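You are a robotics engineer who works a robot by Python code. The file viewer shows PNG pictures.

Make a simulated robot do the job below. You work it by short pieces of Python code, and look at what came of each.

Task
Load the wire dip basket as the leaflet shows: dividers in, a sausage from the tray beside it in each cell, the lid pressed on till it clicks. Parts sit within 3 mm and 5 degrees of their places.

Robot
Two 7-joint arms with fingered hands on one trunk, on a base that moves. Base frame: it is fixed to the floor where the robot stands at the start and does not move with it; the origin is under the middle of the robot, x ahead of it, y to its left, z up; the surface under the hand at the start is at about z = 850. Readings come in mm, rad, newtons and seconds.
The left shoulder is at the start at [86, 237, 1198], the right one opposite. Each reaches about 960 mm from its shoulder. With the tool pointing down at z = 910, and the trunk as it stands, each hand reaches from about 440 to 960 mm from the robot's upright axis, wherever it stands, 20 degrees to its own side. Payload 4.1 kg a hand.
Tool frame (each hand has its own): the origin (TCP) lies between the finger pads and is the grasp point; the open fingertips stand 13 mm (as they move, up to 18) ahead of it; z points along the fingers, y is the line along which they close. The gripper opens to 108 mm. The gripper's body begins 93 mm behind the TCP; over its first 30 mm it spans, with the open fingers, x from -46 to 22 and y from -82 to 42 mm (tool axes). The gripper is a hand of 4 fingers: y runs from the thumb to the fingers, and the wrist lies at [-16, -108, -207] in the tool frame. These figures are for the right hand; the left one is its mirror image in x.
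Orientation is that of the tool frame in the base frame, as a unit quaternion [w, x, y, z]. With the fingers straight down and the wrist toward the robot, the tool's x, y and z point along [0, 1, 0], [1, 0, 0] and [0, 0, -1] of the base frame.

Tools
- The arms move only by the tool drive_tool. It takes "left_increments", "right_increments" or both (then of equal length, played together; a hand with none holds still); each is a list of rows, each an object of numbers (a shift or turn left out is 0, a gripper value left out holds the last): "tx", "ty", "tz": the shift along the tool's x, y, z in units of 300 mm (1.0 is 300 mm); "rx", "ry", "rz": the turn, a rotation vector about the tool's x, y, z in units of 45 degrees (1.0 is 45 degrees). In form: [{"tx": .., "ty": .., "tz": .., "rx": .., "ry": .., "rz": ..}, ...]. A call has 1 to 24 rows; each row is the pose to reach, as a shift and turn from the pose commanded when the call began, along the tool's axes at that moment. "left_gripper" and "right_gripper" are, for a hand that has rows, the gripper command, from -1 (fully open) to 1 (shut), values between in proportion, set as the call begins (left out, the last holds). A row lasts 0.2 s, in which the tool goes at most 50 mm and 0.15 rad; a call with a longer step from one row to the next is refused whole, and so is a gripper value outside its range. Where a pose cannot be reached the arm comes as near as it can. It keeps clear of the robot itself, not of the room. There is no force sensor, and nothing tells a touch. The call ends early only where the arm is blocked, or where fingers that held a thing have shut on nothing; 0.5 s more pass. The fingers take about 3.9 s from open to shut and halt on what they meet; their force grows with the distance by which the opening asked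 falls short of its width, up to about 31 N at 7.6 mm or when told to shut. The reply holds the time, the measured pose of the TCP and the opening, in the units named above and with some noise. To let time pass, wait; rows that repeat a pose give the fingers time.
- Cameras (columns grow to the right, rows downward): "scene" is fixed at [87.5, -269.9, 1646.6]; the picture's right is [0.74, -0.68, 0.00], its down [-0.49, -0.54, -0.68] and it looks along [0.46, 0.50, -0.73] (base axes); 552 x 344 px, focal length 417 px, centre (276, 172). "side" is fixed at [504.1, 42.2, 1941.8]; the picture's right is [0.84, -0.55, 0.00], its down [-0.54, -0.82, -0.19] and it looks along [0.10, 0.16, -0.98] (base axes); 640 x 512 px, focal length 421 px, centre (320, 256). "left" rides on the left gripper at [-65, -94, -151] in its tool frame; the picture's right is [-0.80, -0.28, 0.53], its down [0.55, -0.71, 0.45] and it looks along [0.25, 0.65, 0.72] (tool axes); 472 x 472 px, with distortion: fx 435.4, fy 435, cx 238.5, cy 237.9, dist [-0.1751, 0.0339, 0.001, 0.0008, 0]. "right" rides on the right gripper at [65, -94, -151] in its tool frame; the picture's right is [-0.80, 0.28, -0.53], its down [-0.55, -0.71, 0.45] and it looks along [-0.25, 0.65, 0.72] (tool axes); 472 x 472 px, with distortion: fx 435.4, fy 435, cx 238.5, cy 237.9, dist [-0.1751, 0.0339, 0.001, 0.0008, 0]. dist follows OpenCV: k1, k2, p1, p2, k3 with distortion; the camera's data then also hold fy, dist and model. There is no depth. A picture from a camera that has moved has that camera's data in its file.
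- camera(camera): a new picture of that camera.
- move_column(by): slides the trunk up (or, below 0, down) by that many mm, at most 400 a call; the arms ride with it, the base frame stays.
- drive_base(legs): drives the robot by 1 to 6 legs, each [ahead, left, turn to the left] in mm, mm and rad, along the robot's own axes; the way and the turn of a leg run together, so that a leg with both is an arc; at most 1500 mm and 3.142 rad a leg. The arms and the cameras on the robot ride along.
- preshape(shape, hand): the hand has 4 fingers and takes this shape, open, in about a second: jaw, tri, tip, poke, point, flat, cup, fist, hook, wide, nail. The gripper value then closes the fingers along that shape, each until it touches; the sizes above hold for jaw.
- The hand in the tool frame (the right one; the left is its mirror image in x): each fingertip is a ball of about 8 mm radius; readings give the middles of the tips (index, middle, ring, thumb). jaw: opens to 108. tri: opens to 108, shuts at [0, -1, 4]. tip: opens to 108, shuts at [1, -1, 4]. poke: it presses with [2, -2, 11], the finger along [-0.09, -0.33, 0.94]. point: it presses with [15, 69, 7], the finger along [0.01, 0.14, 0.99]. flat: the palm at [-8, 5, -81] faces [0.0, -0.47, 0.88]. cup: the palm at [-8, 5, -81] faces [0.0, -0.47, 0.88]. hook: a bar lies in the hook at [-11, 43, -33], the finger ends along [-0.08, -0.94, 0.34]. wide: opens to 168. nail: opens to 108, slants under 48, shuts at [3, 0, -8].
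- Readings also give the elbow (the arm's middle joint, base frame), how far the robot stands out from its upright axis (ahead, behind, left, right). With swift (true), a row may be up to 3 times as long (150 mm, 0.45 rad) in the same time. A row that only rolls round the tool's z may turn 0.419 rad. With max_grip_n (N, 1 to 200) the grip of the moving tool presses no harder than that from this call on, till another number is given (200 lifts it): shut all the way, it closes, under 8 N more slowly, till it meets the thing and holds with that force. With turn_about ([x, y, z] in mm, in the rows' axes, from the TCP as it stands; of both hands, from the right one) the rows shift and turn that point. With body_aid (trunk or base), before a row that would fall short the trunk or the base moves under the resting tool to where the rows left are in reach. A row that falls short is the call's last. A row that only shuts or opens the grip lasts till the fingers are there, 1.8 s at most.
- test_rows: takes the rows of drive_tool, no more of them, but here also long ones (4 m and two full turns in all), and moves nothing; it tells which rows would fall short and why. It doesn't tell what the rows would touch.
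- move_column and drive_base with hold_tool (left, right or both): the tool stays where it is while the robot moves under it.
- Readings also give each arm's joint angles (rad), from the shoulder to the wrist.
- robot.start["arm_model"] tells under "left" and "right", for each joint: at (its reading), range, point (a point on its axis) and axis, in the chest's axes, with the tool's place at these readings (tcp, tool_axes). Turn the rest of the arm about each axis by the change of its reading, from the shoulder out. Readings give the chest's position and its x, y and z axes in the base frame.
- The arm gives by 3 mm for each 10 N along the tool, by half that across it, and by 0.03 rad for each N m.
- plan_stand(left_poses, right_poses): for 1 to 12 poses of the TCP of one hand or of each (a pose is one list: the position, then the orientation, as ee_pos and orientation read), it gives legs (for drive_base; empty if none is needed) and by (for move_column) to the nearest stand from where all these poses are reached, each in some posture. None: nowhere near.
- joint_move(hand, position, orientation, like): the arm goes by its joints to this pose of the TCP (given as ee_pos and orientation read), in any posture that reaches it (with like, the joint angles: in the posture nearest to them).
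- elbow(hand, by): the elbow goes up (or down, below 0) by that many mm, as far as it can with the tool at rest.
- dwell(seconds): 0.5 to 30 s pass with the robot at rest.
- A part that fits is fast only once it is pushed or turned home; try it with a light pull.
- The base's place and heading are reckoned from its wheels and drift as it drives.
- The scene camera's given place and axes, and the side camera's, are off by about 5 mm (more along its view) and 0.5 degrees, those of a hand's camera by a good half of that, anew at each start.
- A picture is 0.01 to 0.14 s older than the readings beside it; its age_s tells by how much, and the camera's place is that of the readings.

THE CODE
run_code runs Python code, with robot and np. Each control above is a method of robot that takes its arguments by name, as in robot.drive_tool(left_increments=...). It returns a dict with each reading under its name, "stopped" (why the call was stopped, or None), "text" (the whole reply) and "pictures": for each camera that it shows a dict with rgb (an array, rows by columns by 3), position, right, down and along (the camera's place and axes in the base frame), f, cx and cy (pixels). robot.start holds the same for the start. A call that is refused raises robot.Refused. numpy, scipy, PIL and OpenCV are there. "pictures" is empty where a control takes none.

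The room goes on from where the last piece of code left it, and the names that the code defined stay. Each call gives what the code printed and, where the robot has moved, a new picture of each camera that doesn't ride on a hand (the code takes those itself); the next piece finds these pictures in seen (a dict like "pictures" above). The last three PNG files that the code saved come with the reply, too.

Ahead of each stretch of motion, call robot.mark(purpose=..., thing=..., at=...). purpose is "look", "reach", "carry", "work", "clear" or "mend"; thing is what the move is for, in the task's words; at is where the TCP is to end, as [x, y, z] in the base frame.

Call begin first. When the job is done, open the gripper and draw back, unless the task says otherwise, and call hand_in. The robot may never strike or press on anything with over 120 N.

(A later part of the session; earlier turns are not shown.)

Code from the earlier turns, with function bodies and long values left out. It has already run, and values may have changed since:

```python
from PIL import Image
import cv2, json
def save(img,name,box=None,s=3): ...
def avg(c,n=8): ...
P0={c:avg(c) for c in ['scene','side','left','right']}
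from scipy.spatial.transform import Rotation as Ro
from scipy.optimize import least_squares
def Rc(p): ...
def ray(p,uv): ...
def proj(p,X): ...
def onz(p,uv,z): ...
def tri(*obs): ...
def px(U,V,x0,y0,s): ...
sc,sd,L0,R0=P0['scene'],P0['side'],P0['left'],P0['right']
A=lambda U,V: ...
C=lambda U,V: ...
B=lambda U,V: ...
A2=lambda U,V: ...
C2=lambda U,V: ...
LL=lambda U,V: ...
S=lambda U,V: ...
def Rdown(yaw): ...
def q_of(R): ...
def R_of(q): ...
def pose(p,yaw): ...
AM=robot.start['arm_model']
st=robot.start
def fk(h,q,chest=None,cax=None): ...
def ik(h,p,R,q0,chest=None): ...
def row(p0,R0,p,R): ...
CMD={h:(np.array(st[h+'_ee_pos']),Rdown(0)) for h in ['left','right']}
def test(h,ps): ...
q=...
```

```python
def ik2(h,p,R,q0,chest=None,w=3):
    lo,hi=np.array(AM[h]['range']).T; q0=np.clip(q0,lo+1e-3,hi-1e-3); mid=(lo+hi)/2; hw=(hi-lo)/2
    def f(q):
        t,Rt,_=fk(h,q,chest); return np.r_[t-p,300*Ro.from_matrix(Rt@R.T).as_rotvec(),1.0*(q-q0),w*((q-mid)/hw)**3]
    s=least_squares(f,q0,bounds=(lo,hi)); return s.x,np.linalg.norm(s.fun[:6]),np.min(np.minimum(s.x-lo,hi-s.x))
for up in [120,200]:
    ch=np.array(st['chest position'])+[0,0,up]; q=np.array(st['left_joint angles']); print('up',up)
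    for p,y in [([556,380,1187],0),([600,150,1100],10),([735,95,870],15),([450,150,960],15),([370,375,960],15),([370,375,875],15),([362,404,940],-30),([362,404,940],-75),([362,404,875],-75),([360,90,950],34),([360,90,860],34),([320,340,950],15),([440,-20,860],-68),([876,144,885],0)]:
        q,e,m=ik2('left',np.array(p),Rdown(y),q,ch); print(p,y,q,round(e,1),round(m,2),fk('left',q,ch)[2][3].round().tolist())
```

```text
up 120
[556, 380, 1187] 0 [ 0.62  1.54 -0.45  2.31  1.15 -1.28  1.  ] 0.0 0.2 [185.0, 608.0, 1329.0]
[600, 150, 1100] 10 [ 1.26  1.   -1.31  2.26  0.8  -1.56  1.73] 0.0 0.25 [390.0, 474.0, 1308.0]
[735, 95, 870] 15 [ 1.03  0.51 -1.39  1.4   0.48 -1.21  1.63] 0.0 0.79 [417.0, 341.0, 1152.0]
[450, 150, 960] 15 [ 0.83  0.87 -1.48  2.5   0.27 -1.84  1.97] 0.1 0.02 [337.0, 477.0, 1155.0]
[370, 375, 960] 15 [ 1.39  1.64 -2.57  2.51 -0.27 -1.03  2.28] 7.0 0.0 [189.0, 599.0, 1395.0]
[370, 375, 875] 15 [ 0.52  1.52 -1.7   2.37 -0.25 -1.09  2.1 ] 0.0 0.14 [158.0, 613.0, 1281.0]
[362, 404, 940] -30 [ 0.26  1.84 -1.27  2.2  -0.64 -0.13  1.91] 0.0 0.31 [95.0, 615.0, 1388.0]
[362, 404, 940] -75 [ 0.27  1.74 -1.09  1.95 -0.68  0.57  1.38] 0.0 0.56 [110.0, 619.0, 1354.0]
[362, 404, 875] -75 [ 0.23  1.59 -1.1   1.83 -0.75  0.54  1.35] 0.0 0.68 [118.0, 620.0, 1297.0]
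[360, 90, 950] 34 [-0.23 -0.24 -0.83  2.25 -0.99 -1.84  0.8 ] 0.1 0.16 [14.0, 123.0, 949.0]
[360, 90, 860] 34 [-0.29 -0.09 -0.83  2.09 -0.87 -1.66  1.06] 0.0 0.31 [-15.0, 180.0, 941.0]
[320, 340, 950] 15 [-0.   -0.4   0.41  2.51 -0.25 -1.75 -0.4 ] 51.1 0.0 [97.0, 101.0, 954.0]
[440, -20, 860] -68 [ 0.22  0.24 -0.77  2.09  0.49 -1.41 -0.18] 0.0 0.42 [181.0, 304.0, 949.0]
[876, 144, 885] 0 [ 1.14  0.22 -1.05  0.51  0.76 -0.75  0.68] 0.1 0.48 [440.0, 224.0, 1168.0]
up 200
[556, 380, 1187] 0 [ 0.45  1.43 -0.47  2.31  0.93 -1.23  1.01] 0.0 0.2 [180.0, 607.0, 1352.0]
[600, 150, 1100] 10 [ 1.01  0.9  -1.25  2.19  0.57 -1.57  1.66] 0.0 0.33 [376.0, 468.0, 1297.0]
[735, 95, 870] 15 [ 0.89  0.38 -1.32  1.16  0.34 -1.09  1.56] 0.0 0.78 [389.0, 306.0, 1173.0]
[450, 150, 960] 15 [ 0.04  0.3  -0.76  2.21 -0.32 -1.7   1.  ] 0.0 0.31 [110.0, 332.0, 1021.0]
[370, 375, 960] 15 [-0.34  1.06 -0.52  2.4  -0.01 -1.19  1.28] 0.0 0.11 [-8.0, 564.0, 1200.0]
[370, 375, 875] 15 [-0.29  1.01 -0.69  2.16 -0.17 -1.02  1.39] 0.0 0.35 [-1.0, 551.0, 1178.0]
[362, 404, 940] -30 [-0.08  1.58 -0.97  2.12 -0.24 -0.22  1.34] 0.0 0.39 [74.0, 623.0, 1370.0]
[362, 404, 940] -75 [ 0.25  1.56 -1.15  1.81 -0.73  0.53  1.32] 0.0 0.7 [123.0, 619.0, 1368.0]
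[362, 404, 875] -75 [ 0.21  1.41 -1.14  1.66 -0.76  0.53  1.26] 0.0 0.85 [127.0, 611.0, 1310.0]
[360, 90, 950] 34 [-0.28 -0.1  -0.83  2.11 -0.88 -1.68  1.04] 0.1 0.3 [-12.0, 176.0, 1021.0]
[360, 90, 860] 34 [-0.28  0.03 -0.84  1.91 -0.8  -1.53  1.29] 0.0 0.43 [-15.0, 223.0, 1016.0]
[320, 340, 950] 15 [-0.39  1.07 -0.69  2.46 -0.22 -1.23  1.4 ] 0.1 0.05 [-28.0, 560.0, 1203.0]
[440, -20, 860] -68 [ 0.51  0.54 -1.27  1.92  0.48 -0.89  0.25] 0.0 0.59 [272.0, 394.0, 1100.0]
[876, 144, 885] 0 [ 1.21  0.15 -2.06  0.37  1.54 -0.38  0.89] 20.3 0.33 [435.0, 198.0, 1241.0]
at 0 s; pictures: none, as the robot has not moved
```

```python
def state(n=6):
    rs=[robot.camera(camera='scene') for i in range(n)]
    o={'last':rs[-1]}
    for h in ['left','right']:
        o[h]=(np.mean([r[h+'_ee_pos'] for r in rs],0),Ro.from_matrix([R_of(r[h+'_orientation']) for r in rs]).mean().as_matrix())
        o[h+'_tips']=np.mean([r[h+'_fingertips'] for r in rs],0); o[h+'_w']=np.mean([r[h+'_grip_width'] for r in rs])
    return o
r=robot.camera(camera='left'); print(r['text'])
V={}
def snap(name,cams=('left',),n=6):
    o={}; rs=[]
    for c in cams:
        rr=[robot.camera(camera=c) for i in range(n)]; rs+=rr
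        ps=[r['pictures'][c] for r in rr]
        p=dict(ps[-1]); p['rgb']=np.mean([q['rgb'].astype(float) for q in ps],0).round().astype(np.uint8)
        for k in ['position','right','down','along']: p[k]=np.mean([q[k] for q in ps],0)
        p['cam']=c; o[c]=p
    o['last']=rs[-1]
    if 'left_ee_pos' in rs[-1]:
      for h in ['left','right']:
        o[h+'_pose']=(np.mean([r[h+'_ee_pos'] for r in rs],0),Ro.from_matrix([R_of(r[h+'_orientation']) for r in rs]).mean().as_matrix())
        o[h+'_tips']=np.mean([r[h+'_fingertips'] for r in rs],0); o[h+'_w']=np.mean([r[h+'_grip_width'] for r in rs])
    V[name]=o; return o
snap('v0',('scene','side','left','right'),8)
robot.mark(purpose='reach',thing='long divider',at=[735,95,875])
r=robot.move_column(by=220,hold_tool='left'); print(r['text'])
r=robot.preshape(shape='tri',hand='left'); print(r['text'])
o=snap('v1',('scene','side','left','right'))
save(o['left'],'a.png',s=2);save(o['right'],'b.png',s=2)
```

```text
taken
time: 3.7
left_ee_pos: [556.7, 379.0, 1187.2]
left_orientation: [0.0, 0.707, 0.707, -0.002]
left_grip_width: 107.6
left_shape: jaw
left_fingertips: [[-8.8, 61.6, 3.6], [10.1, 61.8, 3.6], [28.2, 61.7, -0.3], [7.4, -61.2, 2.1]]
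left_joint angles: [0.325, 1.223, -0.288, 2.307, 0.855, -1.398, 0.892]
left_elbow: [184.3, 588.2, 1296.7]
right_ee_pos: [560.3, -55.9, 1323.7]
right_orientation: [0.0, 0.707, 0.707, -0.002]
right_grip_width: 107.8
right_shape: jaw
right_fingertips: [[8.8, 61.9, 3.9], [-11.0, 62.3, 4.2], [-27.4, 61.9, -0.2], [-7.9, -61.1, 1.3]]
right_joint angles: [1.552, 0.862, -1.012, 1.955, -1.972, 1.674, -1.791]
right_elbow: [430.0, -404.7, 1495.2]
trunk travel left (down, up): [-918.0, 22.0]
robot x, y, heading: [-0.7, 0.5, -0.001]
stands out: [642.0, 289.0, 673.0, 471.0]
chest position: [5.6, 2.9, 1410.1]
chest axes: [[1.0, 0.0, -0.0036], [0.0, 1.0, -0.0012], [0.0036, 0.0012, 1.0]]
time: 4.6
left_ee_pos: [556.7, 380.1, 1187.5]
left_orientation: [0.0, 0.707, 0.707, -0.002]
left_grip_width: 105.6
left_shape: tri
left_fingertips: [[-9.8, 61.0, 3.4], [10.1, 61.8, 3.6], [27.0, -7.6, -55.7], [7.4, -61.2, 2.1]]
left_joint angles: [0.326, 1.225, -0.286, 2.309, 0.855, -1.398, 0.892]
left_elbow: [182.2, 588.0, 1294.4]
right_ee_pos: [560.5, -55.9, 1324.2]
right_orientation: [0.0, 0.707, 0.707, -0.002]
right_grip_width: 107.8
right_shape: jaw
right_fingertips: [[8.8, 61.9, 3.9], [-11.0, 62.3, 4.2], [-27.4, 61.9, -0.2], [-7.9, -61.1, 1.3]]
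right_joint angles: [1.552, 0.862, -1.012, 1.955, -1.97, 1.674, -1.791]
right_elbow: [427.5, -401.9, 1494.4]
trunk travel left (down, up): [-918.0, 22.0]
robot x, y, heading: [-0.7, 0.5, -0.001]
stands out: [642.0, 289.0, 673.0, 471.0]
chest position: [5.7, 3.0, 1410.0]
chest axes: [[1.0, 0.0, -0.0037], [0.0, 1.0, -0.0012], [0.0037, 0.0012, 1.0]]
at 5 s; pictures: scene, side, a.png, b.png
```

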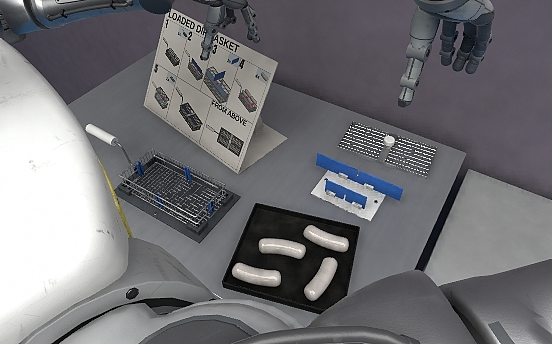

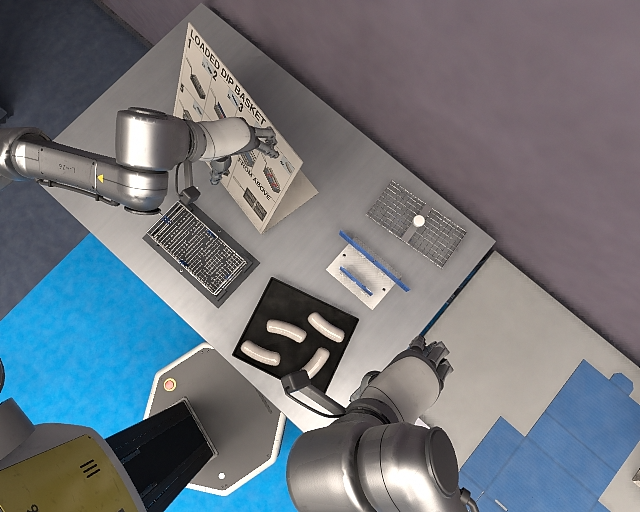

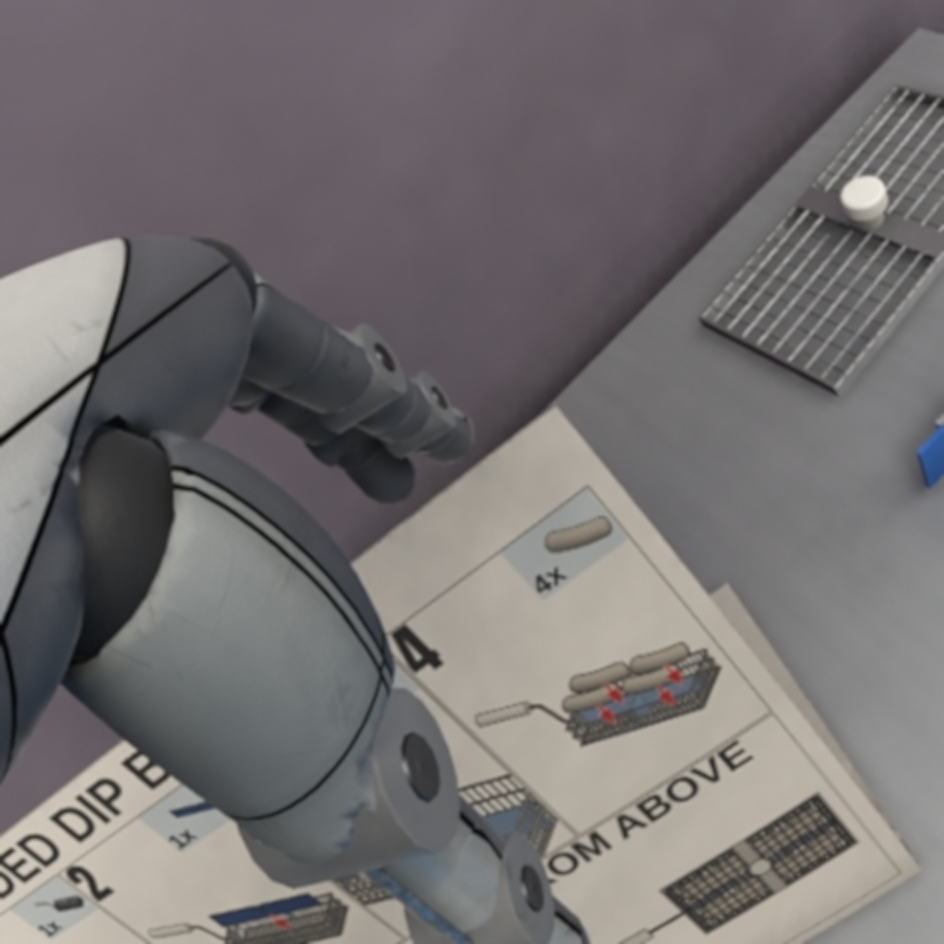

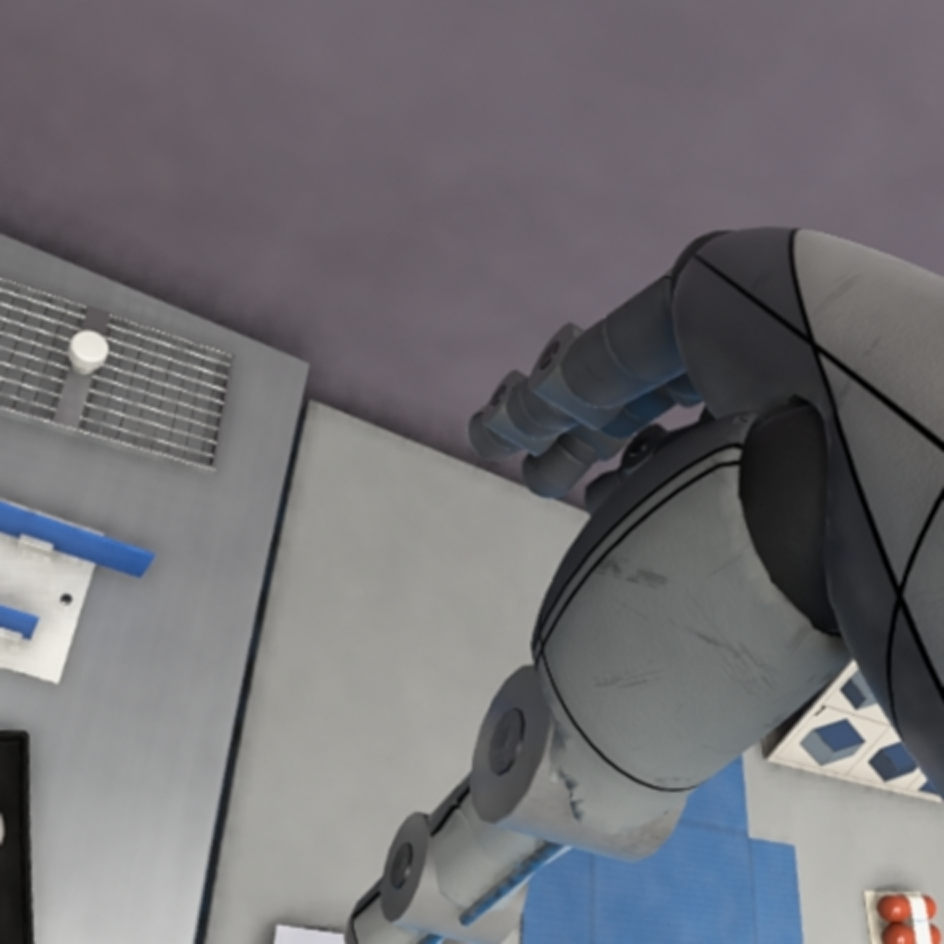

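```python
LAST=r
for i in range(4):
    p=robot.camera(camera='left')['pictures']['left']; print(p['position'],np.round(p['along'],4).tolist())
t=robot.test_rows(left_increments=[{'tx':0}]); print(t.keys())
save(o['scene'],'a.png',(75,110,255,250),6)
save(o['scene'],'b.png',(210,190,380,330),6)
save(o['scene'],'c.png',(300,110,450,230),7)
```

```text
[ 465.3  315.2 1337.4] [0.6472, 0.2471, -0.7211]
[ 465.3  315.2 1337.4] [0.6472, 0.2471, -0.7211]
[ 465.3  315.2 1337.4] [0.6472, 0.2471, -0.7211]
[ 465.3  315.2 1337.4] [0.6472, 0.2471, -0.7211]
dict_keys(['stopped', 'text', 'every row is in reach', 'left fingertips at the last pose, as now bent (base frame)', 'pictures'])
at 5 s; pictures: scene, side, a.png, b.png, c.png
```

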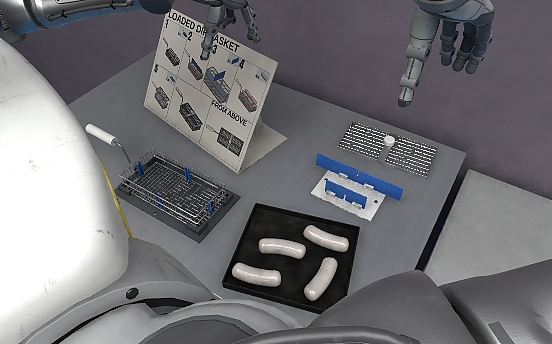

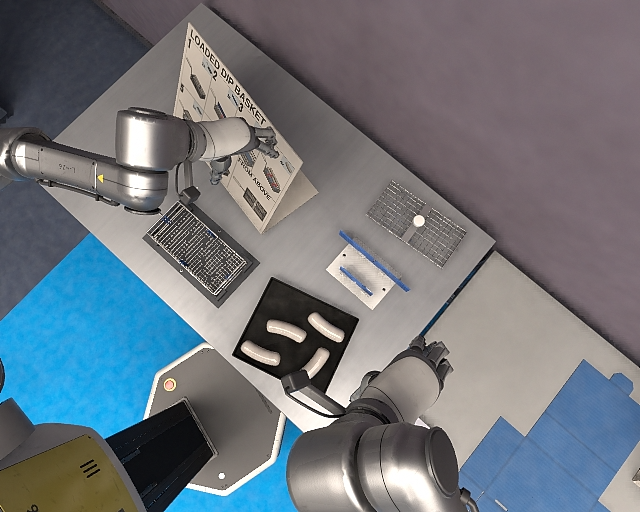

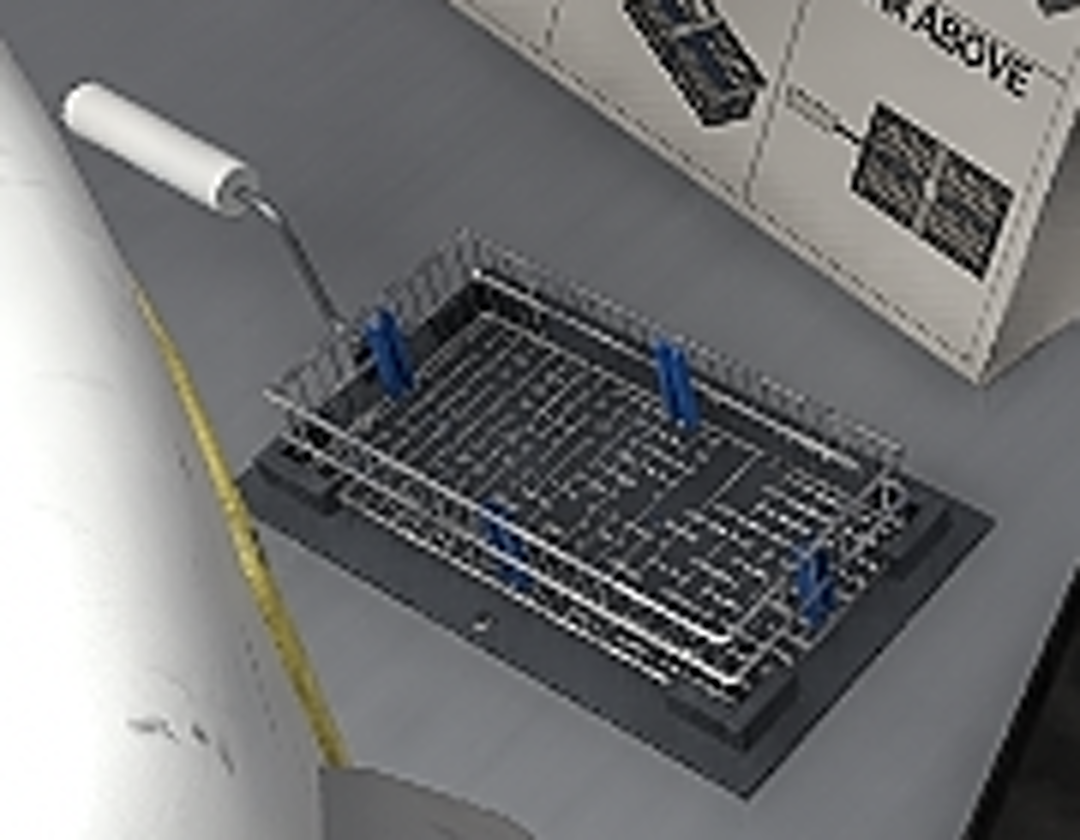

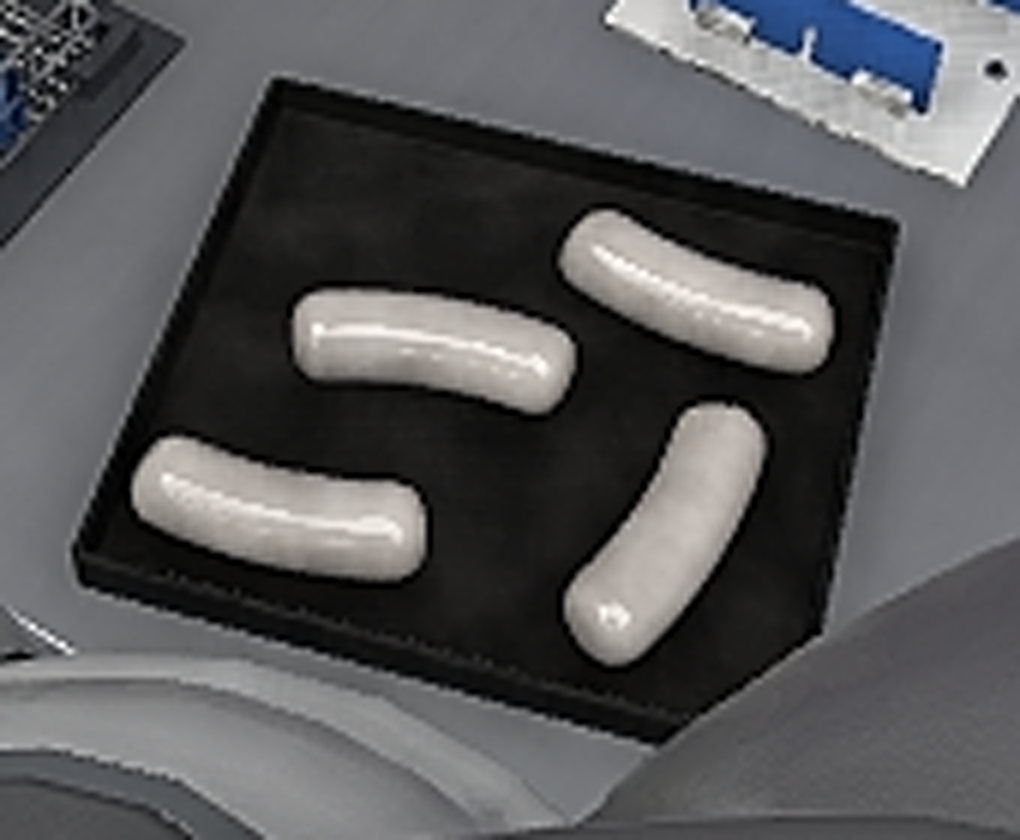

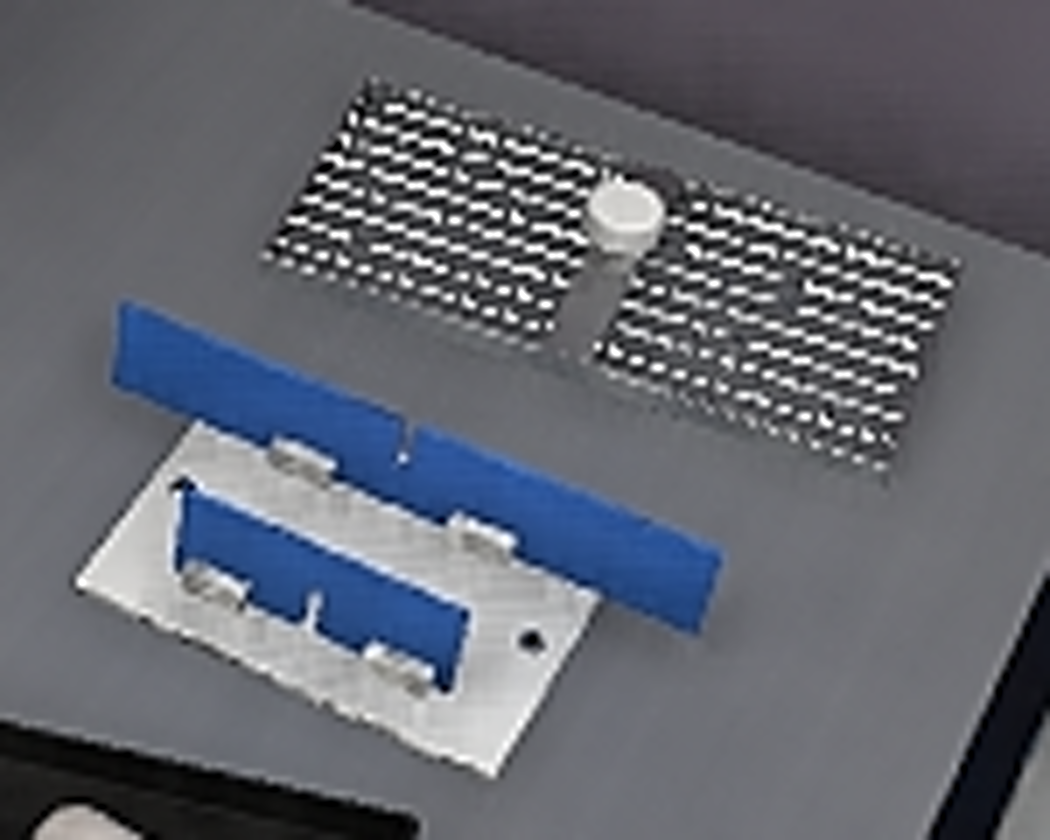

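```python
from scipy.interpolate import CubicSpline, PchipInterpolator
def meas(h,r=None):
    r=r or LAST; return np.array(r[h+'_ee_pos'],float),R_of(r[h+'_orientation'])
CMD={h:(meas(h)[0],Rdown(0)) for h in ['left','right']}
def path(p0,R0,wps,step=40,rstep=0.12,ease=True,n=None):
    Ps=np.array([p0]+[np.array(w[0],float) for w in wps]); rv=np.array([np.zeros(3)]+[Ro.from_matrix(R0.T@w[1]).as_rotvec() for w in wps])
    d=np.maximum(np.maximum(np.linalg.norm(np.diff(Ps,axis=0),axis=1)/step,np.linalg.norm(np.diff(rv,axis=0),axis=1)/rstep),1e-3)
    s=np.r_[0,np.cumsum(d)]; f=PchipInterpolator(s,np.c_[Ps,rv])
    ss=np.linspace(0,s[-1],400); X=f(ss)
    dd=np.maximum(np.linalg.norm(np.diff(X[:,:3],axis=0),axis=1)/step,np.linalg.norm(np.diff(X[:,3:],axis=0),axis=1)/rstep)+1e-9
    L=np.r_[0,np.cumsum(dd)]
    if n is None: n=max(1,int(np.ceil(L[-1]+(1.7 if ease and L[-1]>2 else 0))))
    w=np.ones(n)
    if ease and n>=4: w[0]=.45;w[1]=.85;w[-1]=.3;w[-2]=min(w[-2],.7)
    u=np.cumsum(w)/w.sum()*L[-1]; Y=f(np.interp(u,L,ss))
    return [(y[:3],R0@Ro.from_rotvec(y[3:]).as_matrix()) for y in Y]
LOG=[]
def gval(w): return float(np.clip(1-2*w/108,-1,1))
def yawof(R): return np.degrees(np.arctan2(R[1,1],R[0,1]))
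def report(r,hs):
    for h in hs:
        p,R=meas(h,r); print(h,'pos',p,'cmd',CMD[h][0],'rot err deg',np.degrees(Ro.from_matrix(R@CMD[h][1].T).as_rotvec()),'w',r[h+'_grip_width'],'\n  tips',r[h+'_fingertips'],'\n  q',r[h+'_joint angles'],'elbow',r[h+'_elbow'])
    print('stopped',r['stopped'],'t',r['time'],'chest',r['chest position'])
def go(h,wps,w=None,step=40,rstep=0.12,dry=False,hold=0,ease=True,n=None,**kw):
    global LAST
    ps=path(*CMD[h],wps,step,rstep,ease,n) if wps else [CMD[h]]
    ps=ps+[ps[-1]]*hold
    assert len(ps)<=24,len(ps)
    a={h+'_increments':[row(*CMD[h],p,R) for p,R in ps]}
    if dry: print(len(ps),robot.test_rows(**a)['text']); return ps
    if w is not None: a[h+'_gripper']=gval(w)
    r=robot.drive_tool(**a,**kw); LAST=r; LOG.append(r); CMD[h]=(np.array(ps[-1][0]),ps[-1][1]); report(r,[h])
    if r['stopped']: print(r['text'])
    return r
def snap(name,cams=('left',),n=4):
    o={}
    for c in cams:
        ps=[robot.camera(camera=c)['pictures'][c] for i in range(n)]
        p=dict(ps[-1]); p['rgb']=np.mean([q['rgb'].astype(float) for q in ps],0).round().astype(np.uint8); p['cam']=c; o[c]=p
        if c in('left','right'): p['tcp']=meas(c); p['cmd']=CMD[c]; p['tips']=np.array(LAST[c+'_fingertips'])
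    o['r']=LAST; V[name]=o; return o
for nm,rr in [('v0',st),('v1',LAST)]:
    for c in ['left','right']: V[nm][c]['tcp']=meas(c,rr); V[nm][c]['tips']=np.array(rr[c+'_fingertips'])
wp=[([575,250,1160],Rdown(5)),([640,150,1030],Rdown(13))]
go('left',wp,dry=True)
r=go('left',wp,w=45); print(r['pictures'].keys())
o=snap('v2',('left','right'))
save(o['left'],'a.png',s=2)
```

```text
10 every row is in reach
left fingertips at the last pose, as now bent (base frame): [[701.0, 153.0, 1027.0], [697.0, 173.0, 1027.0], [626.0, 174.0, 1086.0], [578.0, 142.0, 1029.0]]
left pos [ 638.7  149.8 1031. ] cmd [ 640.  150. 1030.] rot err deg [ 0.    0.   -0.34] w 45.0 
  tips [[-8.3, 30.4, 4.3], [8.8, 29.9, 4.3], [27.4, -7.8, -59.7], [2.3, -31.1, 2.6]] 
  q [0.644, 0.59, -0.913, 1.906, 0.246, -1.588, 1.314] elbow [324.6, 402.0, 1169.1]
stopped None t 7.7 chest [6.2, 1.0, 1411.6]
dict_keys([])
at 8 s; pictures: scene, side, a.png
```

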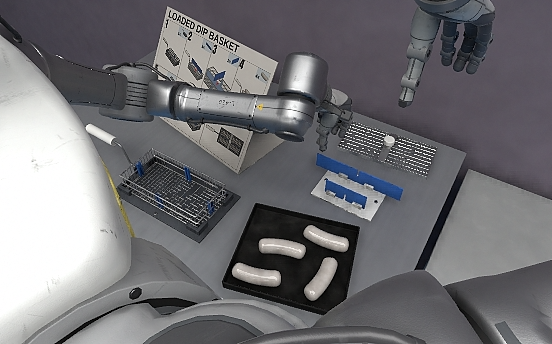

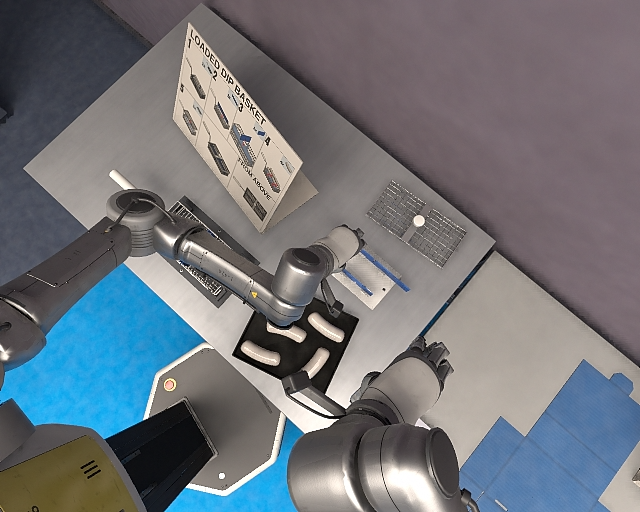

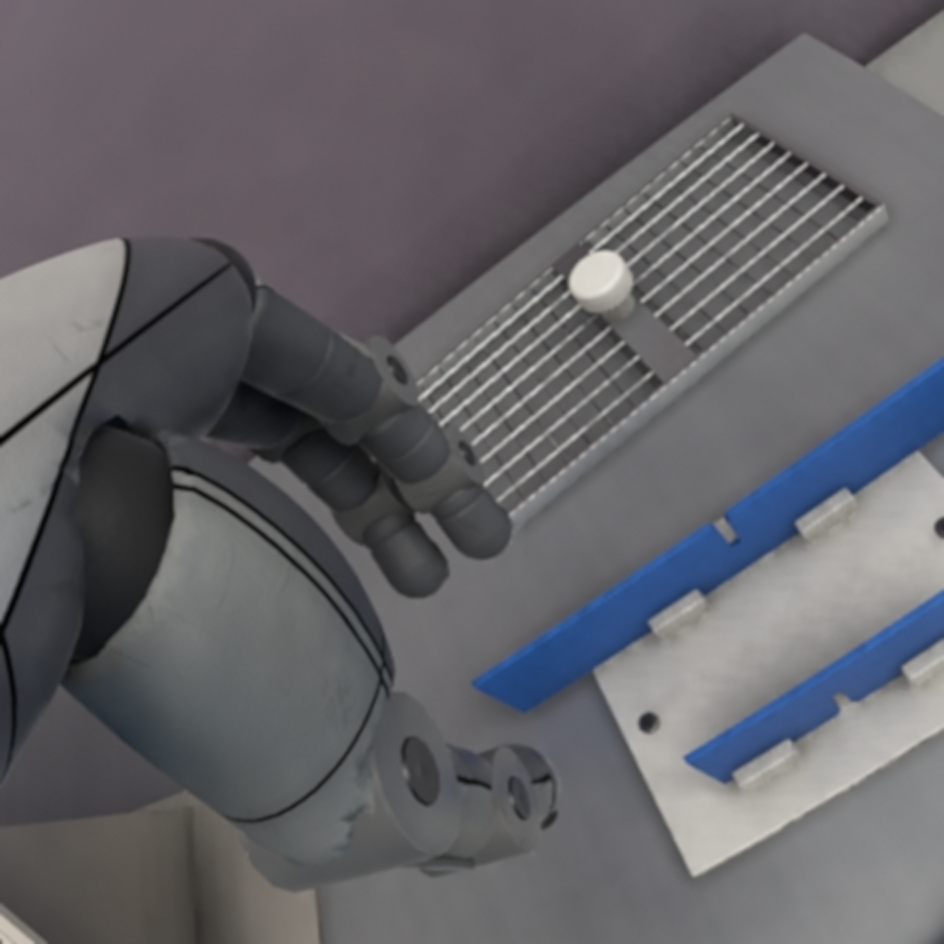

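```python
OBS=[]  # (view,cam,point,uv,sigma)
def add(view,cam,x0,y0,s,sig=0.5,**pts):
    for k,(U,W) in pts.items():
        OBS[:]=[o for o in OBS if o[:3]!=(view,cam,k)]
        OBS.append((view,cam,k,px(U,W,x0,y0,s),sig))
add('v1','scene',300,110,7,standNL=(74,583),standNR=(496,779),longTL=(121,301),longTR=(725,552),longBL=(111,385),longBR=(698,636),shortTL=(184,487),shortTR=(470,611),knob=(626,205),lidNR=(890,467),lidFR=(961,262),lidNL=(262,256),lidFL=(368,78),holeR=(530,638))
add('v1','scene',75,110,6,plateNR=(748,799),plateFR=(997,520),screwN=(483,624),rimNR=(728,641),rimFR=(904,447),rimFL=(465,230),rimNL=(264,393))
add('v0','scene',130,0,6,leafTR=(888,377),leafBR=(652,1045),leafKR=(947,830))
add('v0','side',310,170,6,standNL=(95,599),standNR=(374,842),longTL=(182,360),longTR=(602,719),longBL=(173,384),longBR=(580,733),shortTL=(185,579),shortTR=(378,744),knob=(656,304),lidNR=(795,592),lidFR=(940,372),lidNL=(336,268),lidFL=(493,59),holeL=(206,511),holeR=(443,716),leafKR=(52,133))
add('v0','side',130,185,8,plateNR=(708,990),plateFR=(1043,626),screwN=(408,685),rimNR=(680,878),rimFR=(925,612),rimFL=(392,127),rimNL=(133,381),leafBR=(1048,392))
add('v0','side',160,0,4,leafTR=(572,651))
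add('v0','right',0,0,4,standNR=(256,1131),longTR=(527,785),longBR=(471,869),shortTR=(214,920),knob=(333,287),lidNR=(648,624),lidFR=(677,374),holeR=(275,908),tabFR=(846,426))
add('v1','right',0,0,2,standNR=(58,683),longTR=(156,553),longBR=(141,577),shortTR=(39,617),knob=(88,347),lidNR=(214,466),lidFR=(233,354),holeR=(66,598),tabFR=(309,364))
add('v0','left',0,0,2,knob=(866,193),lidNL=(838,391),lidFL=(704,319),leafTR=(558,407),leafBR=(920,872),leafKR=(728,585),tabFR=(921,29))
add('v2','left',0,0,2,knob=(599,275),lidNR=(884,205),lidFR=(733,116),tabFR=(804,33),longTL=(472,684),longBL=(524,713),shortTL=(684,759),standNL=(694,876),holeL=(649,722))
def campose(p,d):
    q=dict(p); R=Rc(p); q['position']=np.array(p['position'])+R@d[:3]; R=R@Ro.from_rotvec(d[3:]/1000).as_matrix()
    q['right'],q['down'],q['along']=R.T; return q
CN=['scene','side','left','right']
def BA(extra=None,verbose=True):
    global CAL,PT,VD
    from collections import Counter
    cnt=Counter(o[2] for o in OBS); names=[k for k in cnt if cnt[k]>=2]
    obs=[o for o in OBS if o[2] in names]
    views=sorted({o[:2] for o in obs if o[1] in('left','right')})
    X0=[tri(*[(V[o[0]][o[1]],o[3]) for o in obs if o[2]==k])[0] for k in names]
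    x0=np.r_[np.zeros(24+6*len(views)),np.ravel(X0)]
    sg=np.array([[4,4,7,6,6,6]]*2+[[2,2,3.5,3.5,3.5,3.5]]*2,float)
    def un(x):
        return dict(zip(CN,x[:24].reshape(4,6))),dict(zip(views,x[24:24+6*len(views)].reshape(-1,6))),dict(zip(names,x[24+6*len(views):].reshape(-1,3)))
    def f(x):
        cal,vd,pt=un(x); cams={}
        for k in {o[:2] for o in obs}: cams[k]=campose(V[k[0]][k[1]],cal[k[1]]+vd.get(k,0))
        res=[(proj(cams[o[:2]],pt[o[2]])-o[3])/o[4] for o in obs]
        res+= [(x[:24].reshape(4,6)/sg).ravel()]+[vd[k]/np.array([.5,.5,.5,1.5,1.5,1.5]) for k in views]
        if extra: res.append(np.array(extra(cal,pt)))
        return np.concatenate(res)
    s=least_squares(f,x0,loss='soft_l1',f_scale=2); CAL,VD,PT=un(s.x)
    sd_=np.sqrt(np.diag(np.linalg.inv(s.jac.T@s.jac))); c2,_,p2=un(sd_)
    if verbose:
        for c in CN: print(c,CAL[c],'+-',c2[c])
        for k in views: print(k,VD[k])
        for k in names: print(k,PT[k],'+-',p2[k])
        rr=s.fun[:2*len(obs)].reshape(-1,2); print('rms',rr.std(),[(o[:3],(r*o[4]).round(1).tolist()) for o,r in zip(obs,rr) if np.linalg.norm(r)>2])
def cam(v,c='left'): return campose(V[v][c],CAL[c]+VD.get((v,c),0))
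def level(cal,pt):
    r=[]
    for g,s in [(['standNL','standNR','holeL','holeR'],.7),(['longTL','longTR','shortTL','shortTR'],.7),(['lidNL','lidNR','lidFL','lidFR'],.7),(['rimNL','rimNR','rimFL','rimFR'],.5),(['longBL','longBR'],.3),(['plateNR','plateFR','standNL','leafKR','leafBR','tabFR'],2)]:
        z=np.array([pt[k][2] for k in g if k in pt]); r+=list((z-z.mean())/s)
    return r
BA(level)
```

```text
scene [ 2.2  -2.43  8.06  5.23 -0.65  1.86] +- [2.87 3.18 3.5  3.15 2.83 2.5 ]
side [ 0.33 -0.39 -3.45 -2.85  1.38 -1.82] +- [3.   3.12 3.36 3.14 2.9  2.71]
left [-0.5   1.31  1.73 -1.12 -0.12  0.43] +- [1.61 1.65 2.36 2.6  2.62 2.43]
right [ 1.34  0.74 -0.29  1.72  2.96  2.5 ] +- [1.76 1.66 2.34 2.5  2.73 2.81]
('v0', 'left') [ 0.02 -0.03 -0.05  0.59  0.41  0.25]
('v0', 'right') [ 0.1   0.08  0.08  0.37  0.32 -0.49]
('v1', 'right') [-0.02 -0.03 -0.08 -0.06  0.18  0.96]
('v2', 'left') [-0.05  0.11  0.09 -0.81 -0.43 -0.17]
standNL [610.35 172.67 854.74] +- [2.04 1.9  3.03]
standNR [652.7   17.92 854.8 ] +- [2.08 1.78 3.07]
longTL [693.22 232.69 897.18] +- [2.15 2.08 2.86]
longTR [755.1    9.47 897.22] +- [2.28 1.78 2.84]
longBL [692.22 233.49 853.76] +- [2.22 2.17 3.25]
longBR [753.87   9.09 853.77] +- [2.4  1.83 3.25]
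shortTL [641.84 153.96 897.26] +- [2.01 1.83 2.87]
shortTR [671.13  51.25 897.32] +- [2.06 1.74 2.86]
knob [878.78 142.84 889.58] +- [2.5  1.93 2.88]
lidNR [866.73   7.44 860.3 ] +- [2.52 1.88 2.98]
lidFR [978.69  49.96 860.51] +- [2.92 1.98 3.  ]
lidNL [780.95 237.74 860.17] +- [2.35 1.98 2.98]
lidFL [894.63 277.94 860.46] +- [2.68 2.12 3.01]
holeR [708.37  45.98 855.01] +- [2.21 1.81 3.07]
plateNR [322.71 238.96 853.45] +- [2.36 2.36 3.36]
plateFR [476.31 280.85 854.16] +- [2.29 2.37 3.39]
screwN [292.31 376.9  855.46] +- [2.54 3.07 4.4 ]
rimNR [341.61 264.   908.9 ] +- [2.32 2.34 3.35]
rimFR [447.66 294.59 908.94] +- [2.35 2.42 3.35]
rimFL [386.59 521.83 908.82] +- [2.54 3.11 3.36]
rimNL [276.85 493.46 908.83] +- [2.61 3.07 3.36]
leafTR [ 669.38  356.1  1114.95] +- [2.14 1.77 2.53]
leafBR [519.6  346.59 853.24] +- [2.13 2.02 3.17]
leafKR [711.11 360.24 852.87] +- [2.38 2.1  3.22]
holeL [672.04 178.01 854.85] +- [2.13 1.94 3.09]
tabFR [1029.83  -10.93  851.27] +- [3.57 2.12 3.35]
rms 0.5665351746820995 [(('v1', 'right', 'lidNR'), [0.2, 1.2])]
at 8 s; pictures: none, as the robot has not moved
```

```python
robot.mark(purpose='reach',thing='long divider',at=[732,92,888])
r=go('left',[([715,100,965],Rdown(15.5)),([732.5,92.2,925],Rdown(15.5))],w=32)
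o=snap('v3',('left','scene','side'))
def overlay(p,name,pts=None,lines=None,box=None,s=2,gain=1.0):
    img=p['rgb']; box=box or (0,0,img.shape[1],img.shape[0])
    im=cv2.resize(np.ascontiguousarray(img[box[1]:box[3],box[0]:box[2]]),None,fx=s,fy=s,interpolation=cv2.INTER_CUBIC)
    if gain!=1: im=(255*(im/255.)**(1/gain)).astype(np.uint8)
    def T(X):
        X=np.array(X,float); c=(X-p['position'])@Rc(p)
        if c[2]<1 or np.hypot(c[0],c[1])/c[2]>1.1: return None
        return tuple(np.round(((proj(p,X)-box[:2])*s-.5)*16).astype(int).tolist())
    for X in (pts if pts is not None else []):
        u=T(X)
        if u: cv2.circle(im,u,3*16,(255,0,0),1,cv2.LINE_AA,4)
    for l in (lines or []):
        col=l[2] if len(l)>2 else (255,255,0)
        us=[T(x) for x in np.linspace(l[0],l[1],20)]
        for a,b in zip(us,us[1:]):
            if a and b: cv2.line(im,a,b,col,1,cv2.LINE_AA,4)
    Image.fromarray(im).save(name)
def tipsW(r=None,h='left'):
    p,R=meas(h,r); return np.array((r or LAST)[h+'_fingertips'])@R.T+p
overlay(cam('v3'),'a.png',list(PT.values())+list(tipsW()))
overlay(cam('v3','scene'),'b.png',list(PT.values())+list(tipsW()),box=(300,110,450,230),s=7)
overlay(cam('v3','side'),'c.png',list(PT.values())+list(tipsW()),box=(310,170,480,320),s=6)
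```

```text
left pos [730.5  91.7 928. ] cmd [732.5  92.2 925. ] rot err deg [ 0.09 -0.07 -0.39] w 33.1 
  tips [[-8.9, 24.3, 4.3], [9.2, 24.5, 5.3], [26.9, -7.5, -59.3], [2.1, -25.0, 3.1]] 
  q [0.764, 0.332, -1.016, 1.278, 0.188, -1.258, 1.353] elbow [363.2, 303.0, 1158.8]
stopped None t 9.3 chest [6.5, 0.5, 1411.1]
at 9 s; pictures: scene, side, a.png, b.png, c.png
```

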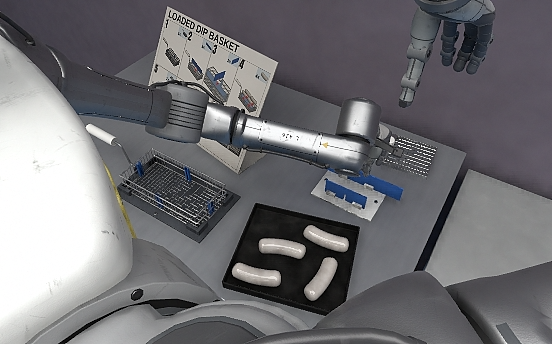

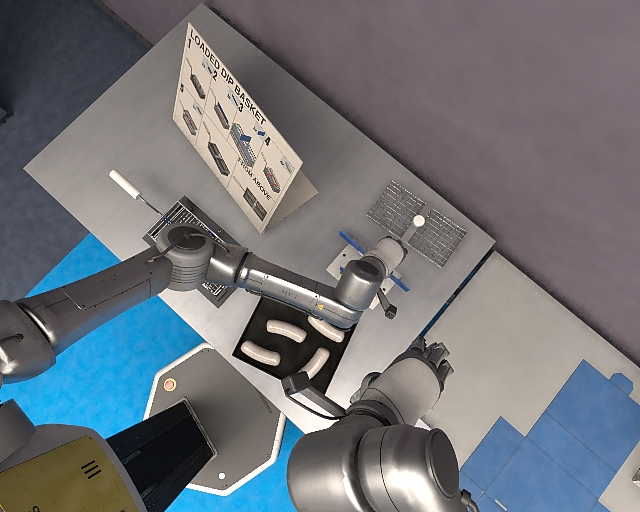

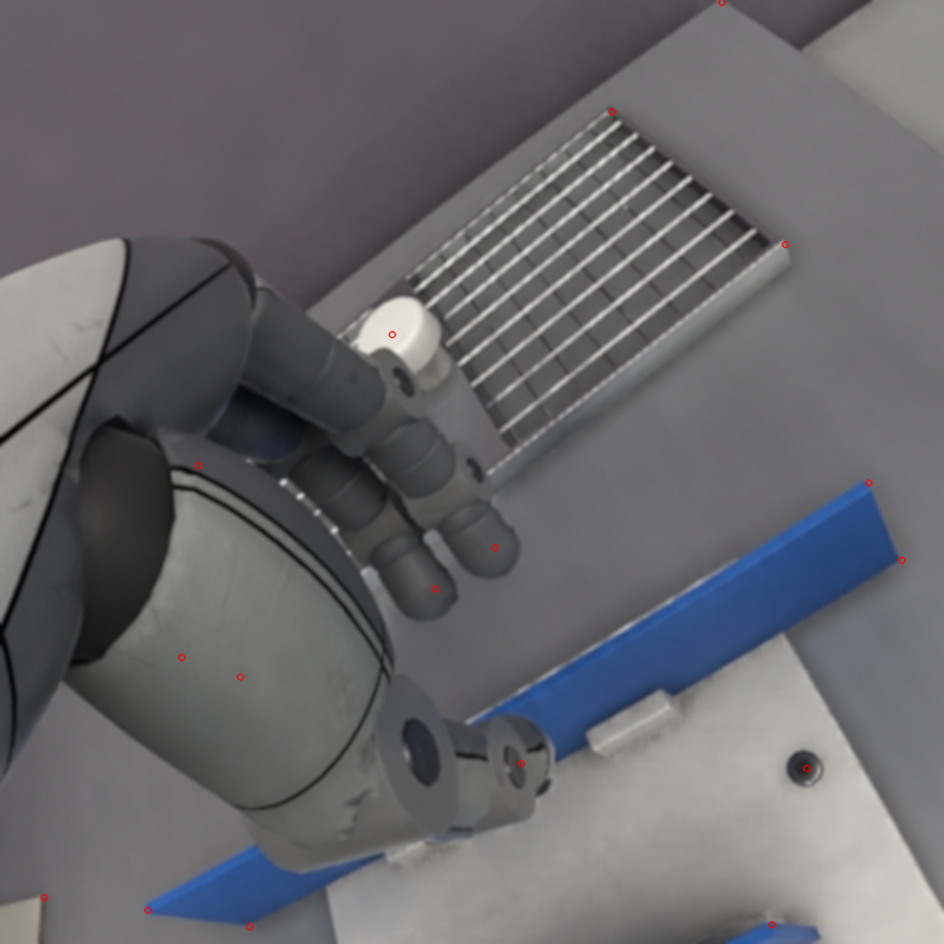

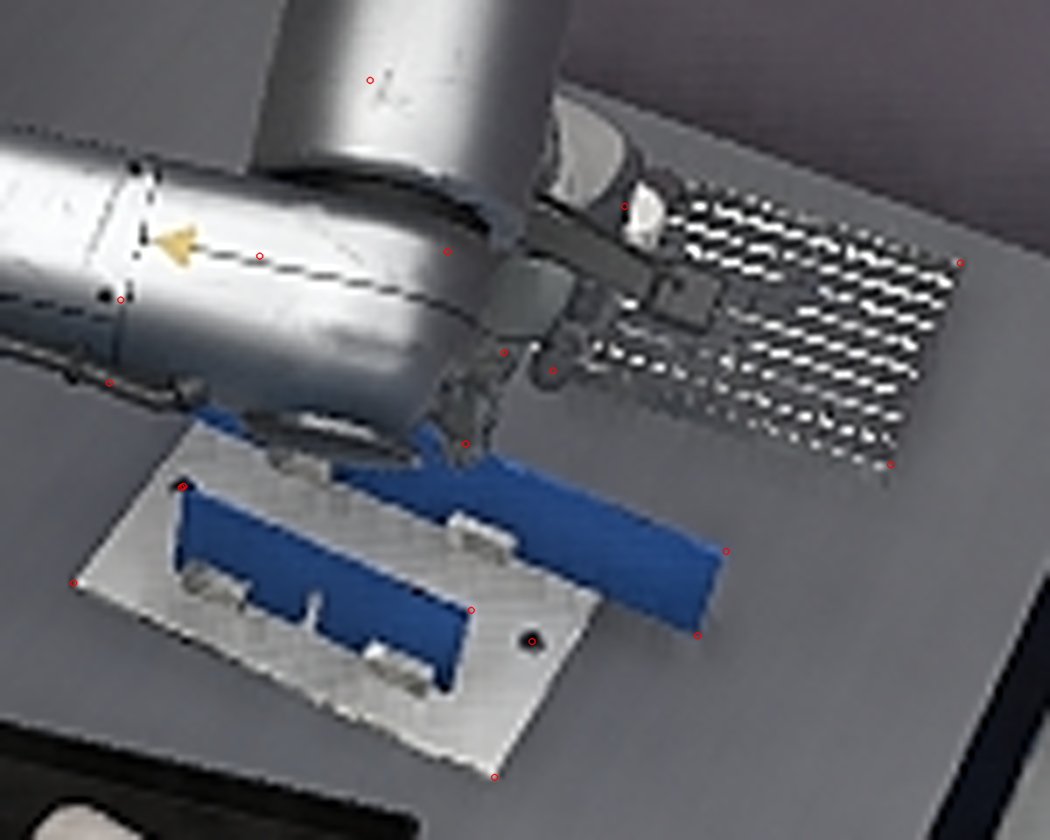

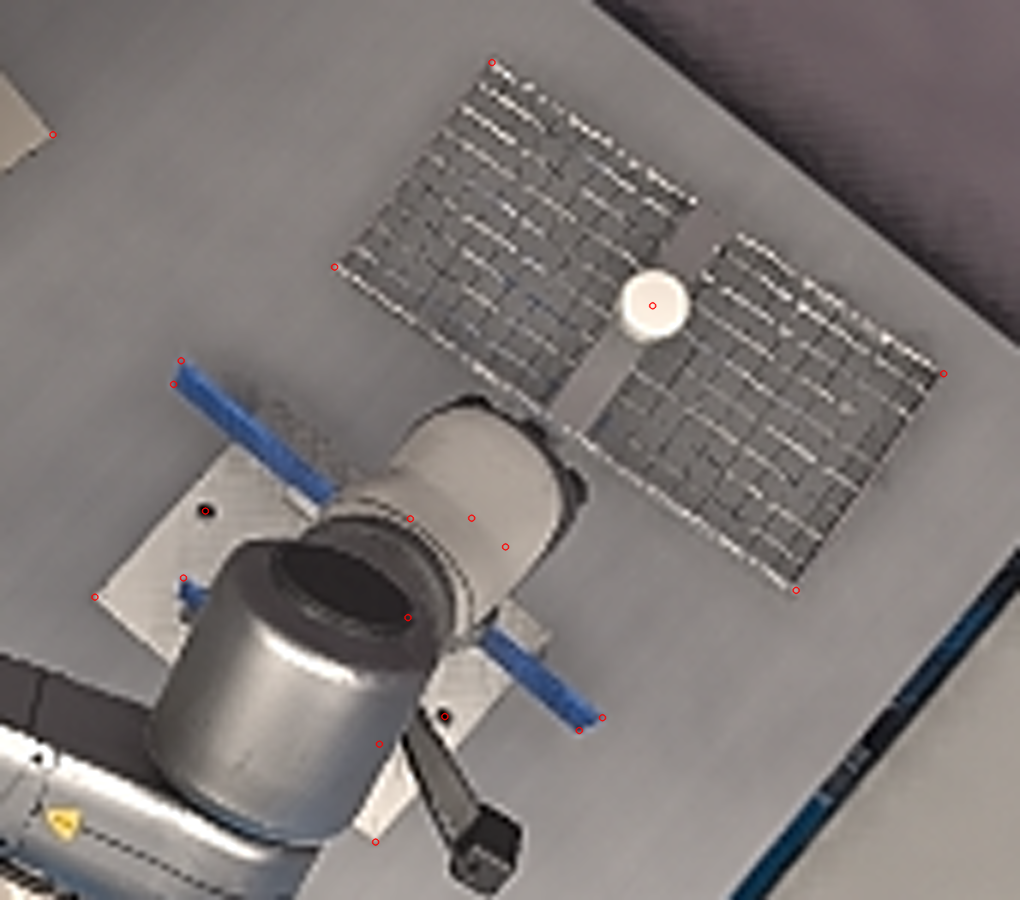

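```python
from scipy.ndimage import map_coordinates
add('v3','left',0,0,2,holeR=(805,768),lidNR=(783,243),lidFR=(610,109),tabFR=(722,1),longTR=(868,483),longBR=(900,561),longTL=(145,911),longBL=(249,923),shortTR=(772,923),leafKR=(43,896))
BA(level,False); print(CAL)
def boxedges(c,R,dims):
    # local x along length, y thickness, z height; c = centre
    h=np.array(dims)/2; E=[]
    for ax in range(3):
        a,b=[i for i in range(3) if i!=ax]
        for sa in(-1,1):
            for sb in(-1,1):
                p=np.zeros(3);p[a]=sa*h[a];p[b]=sb*h[b];d=np.zeros(3);d[ax]=h[ax]
                E.append((p-d,p+d,np.eye(3)[a]*sa,np.eye(3)[b]*sb))
    return E
def blue(p):
    im=p['rgb'].astype(float); return im[...,2]-im[...,0]
def edge_obs(p,c,R,dims,rng=4,thr=25):
    Bl=blue(p); out=[]; o=R.T@(p['position']-c); H,W=Bl.shape
    for a,b,n1,n2 in boxedges(c,R,dims):
        if ((o-a)@n1>0)==((o-a)@n2>0): continue
        Ln=np.linalg.norm(b-a); n=max(1,int(Ln/2.5))
        for t in (np.arange(n)+.5)/n:
            x=a+t*(b-a); X=c+R@x; cc=(X-p['position'])@Rc(p)
            if cc[2]<10 or np.hypot(*cc[:2])/cc[2]>1: continue
            u=proj(p,X); d=proj(p,X+R@(b-a)/Ln)-u; d/=np.linalg.norm(d); nn=np.array([-d[1],d[0]])
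            if (proj(p,X+R@(n1+n2)*.5)-u)@nn<0: nn=-nn
            s=np.arange(-rng-2,rng+2.01,.25); pts=u+s[:,None]*nn
            if pts.min()<1 or pts[:,0].max()>W-1 or pts[:,1].max()>H-1: continue
            v=map_coordinates(Bl,[pts[:,1]-.5,pts[:,0]-.5],order=1)
            g=v[:-8]-v[8:]; i=np.argmax(g)+4
            if i<8 or i>len(s)-9: continue
            vi,vo=v[i-8],v[i+8]
            if vi-vo<thr or vo>0.5*vi: continue
            mid=(vi+vo)/2; seg=v[i-8:i+9]; j=np.where((seg[:-1]>=mid)&(seg[1:]<mid))[0][0]
            s0=s[i-8+j]+.25*(seg[j]-mid)/(seg[j]-seg[j+1]); out.append(np.r_[x/np.array(dims),u+s0*nn,nn])
    return np.array(out).reshape(-1,7)
def Rpl(yaw): # plate frame: x along the length (to the left), y normal (away), z down, like the tool
    return Rdown(yaw)
def edge_res(p,E,c,R,dims):
    return ((proj(p,c+(E[:,:3]*dims)@R.T)-E[:,3:5])*E[:,5:7]).sum(1)
def fit_static(views,c,yaw,dims,wts=None):
    x=np.r_[c,yaw,dims,np.zeros(2*len(views))]; d0=np.array(dims)
    for it in range(3):
        Es=[edge_obs(p,x[:3],Rpl(x[3]),x[4:7],rng=3) for p in views]
        def f(x):
            return np.concatenate([(edge_res(p,E,x[:3],Rpl(x[3]),x[4:7])+E[:,5:7]@x[7+2*i:9+2*i])/.3 for i,(p,E) in enumerate(zip(views,Es))]+[x[7:]/.3,(x[4:7]-d0)/[5,1,5]])
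        s=least_squares(f,x,loss='cauchy',f_scale=1.5); x=s.x
    print('fit',x[:7],'shifts',x[7:],'n',[len(E) for E in Es],'mad',np.median(abs(s.fun))*.3); return x
vs=[cam('v2'),cam('v3'),cam('v0','right'),cam('v1','right'),cam('v1','scene'),cam('v1','side')]
xl=fit_static(vs,[723.5,121,875.5],15.5,[232,3,43])
xs=fit_static(vs,[655.5,102.3,875.5],15.5,[107,3,43])
def boxlines(c,R,dims,col=(255,255,0)): return [(c+R@a,c+R@b,col) for a,b,_,_ in boxedges(c,R,dims)]
overlay(cam('v3'),'a.png',lines=boxlines(xl[:3],Rpl(xl[3]),xl[4:7])+boxlines(xs[:3],Rpl(xs[3]),xs[4:7]),box=(250,200,472,472),s=4)
save(V['v2']['left'],'b.png',(225,220,472,420),5)
```

```text
{'scene': array([ 2.3 , -2.09,  8.74,  5.91, -0.81,  1.58]), 'side': array([ 0.4 , -0.51, -2.83, -2.67,  1.26, -1.95]), 'left': array([-0.95,  1.2 ,  1.98, -1.85,  0.67, -0.25]), 'right': array([ 1.32,  1.  , -0.35,  2.55,  2.59,  3.02])}
fit [723.78 121.25 876.9   15.32 230.61   2.84  41.47] shifts [-0.19  0.67 -0.21  0.    0.03  0.39  0.16  0.65  0.01  0.2   0.05  0.01] n [161, 153, 112, 101, 218, 218] mad 0.10499958542667079
fit [656.18 102.48 877.    15.23 105.72   2.96  40.28] shifts [-0.27  1.15 -0.03 -0.09  0.32  0.25  0.4   0.38 -0.08  0.    0.01 -0.23] n [90, 19, 42, 33, 117, 118] mad 0.09843949690419734
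at 9 s; pictures: a.png, b.png
```

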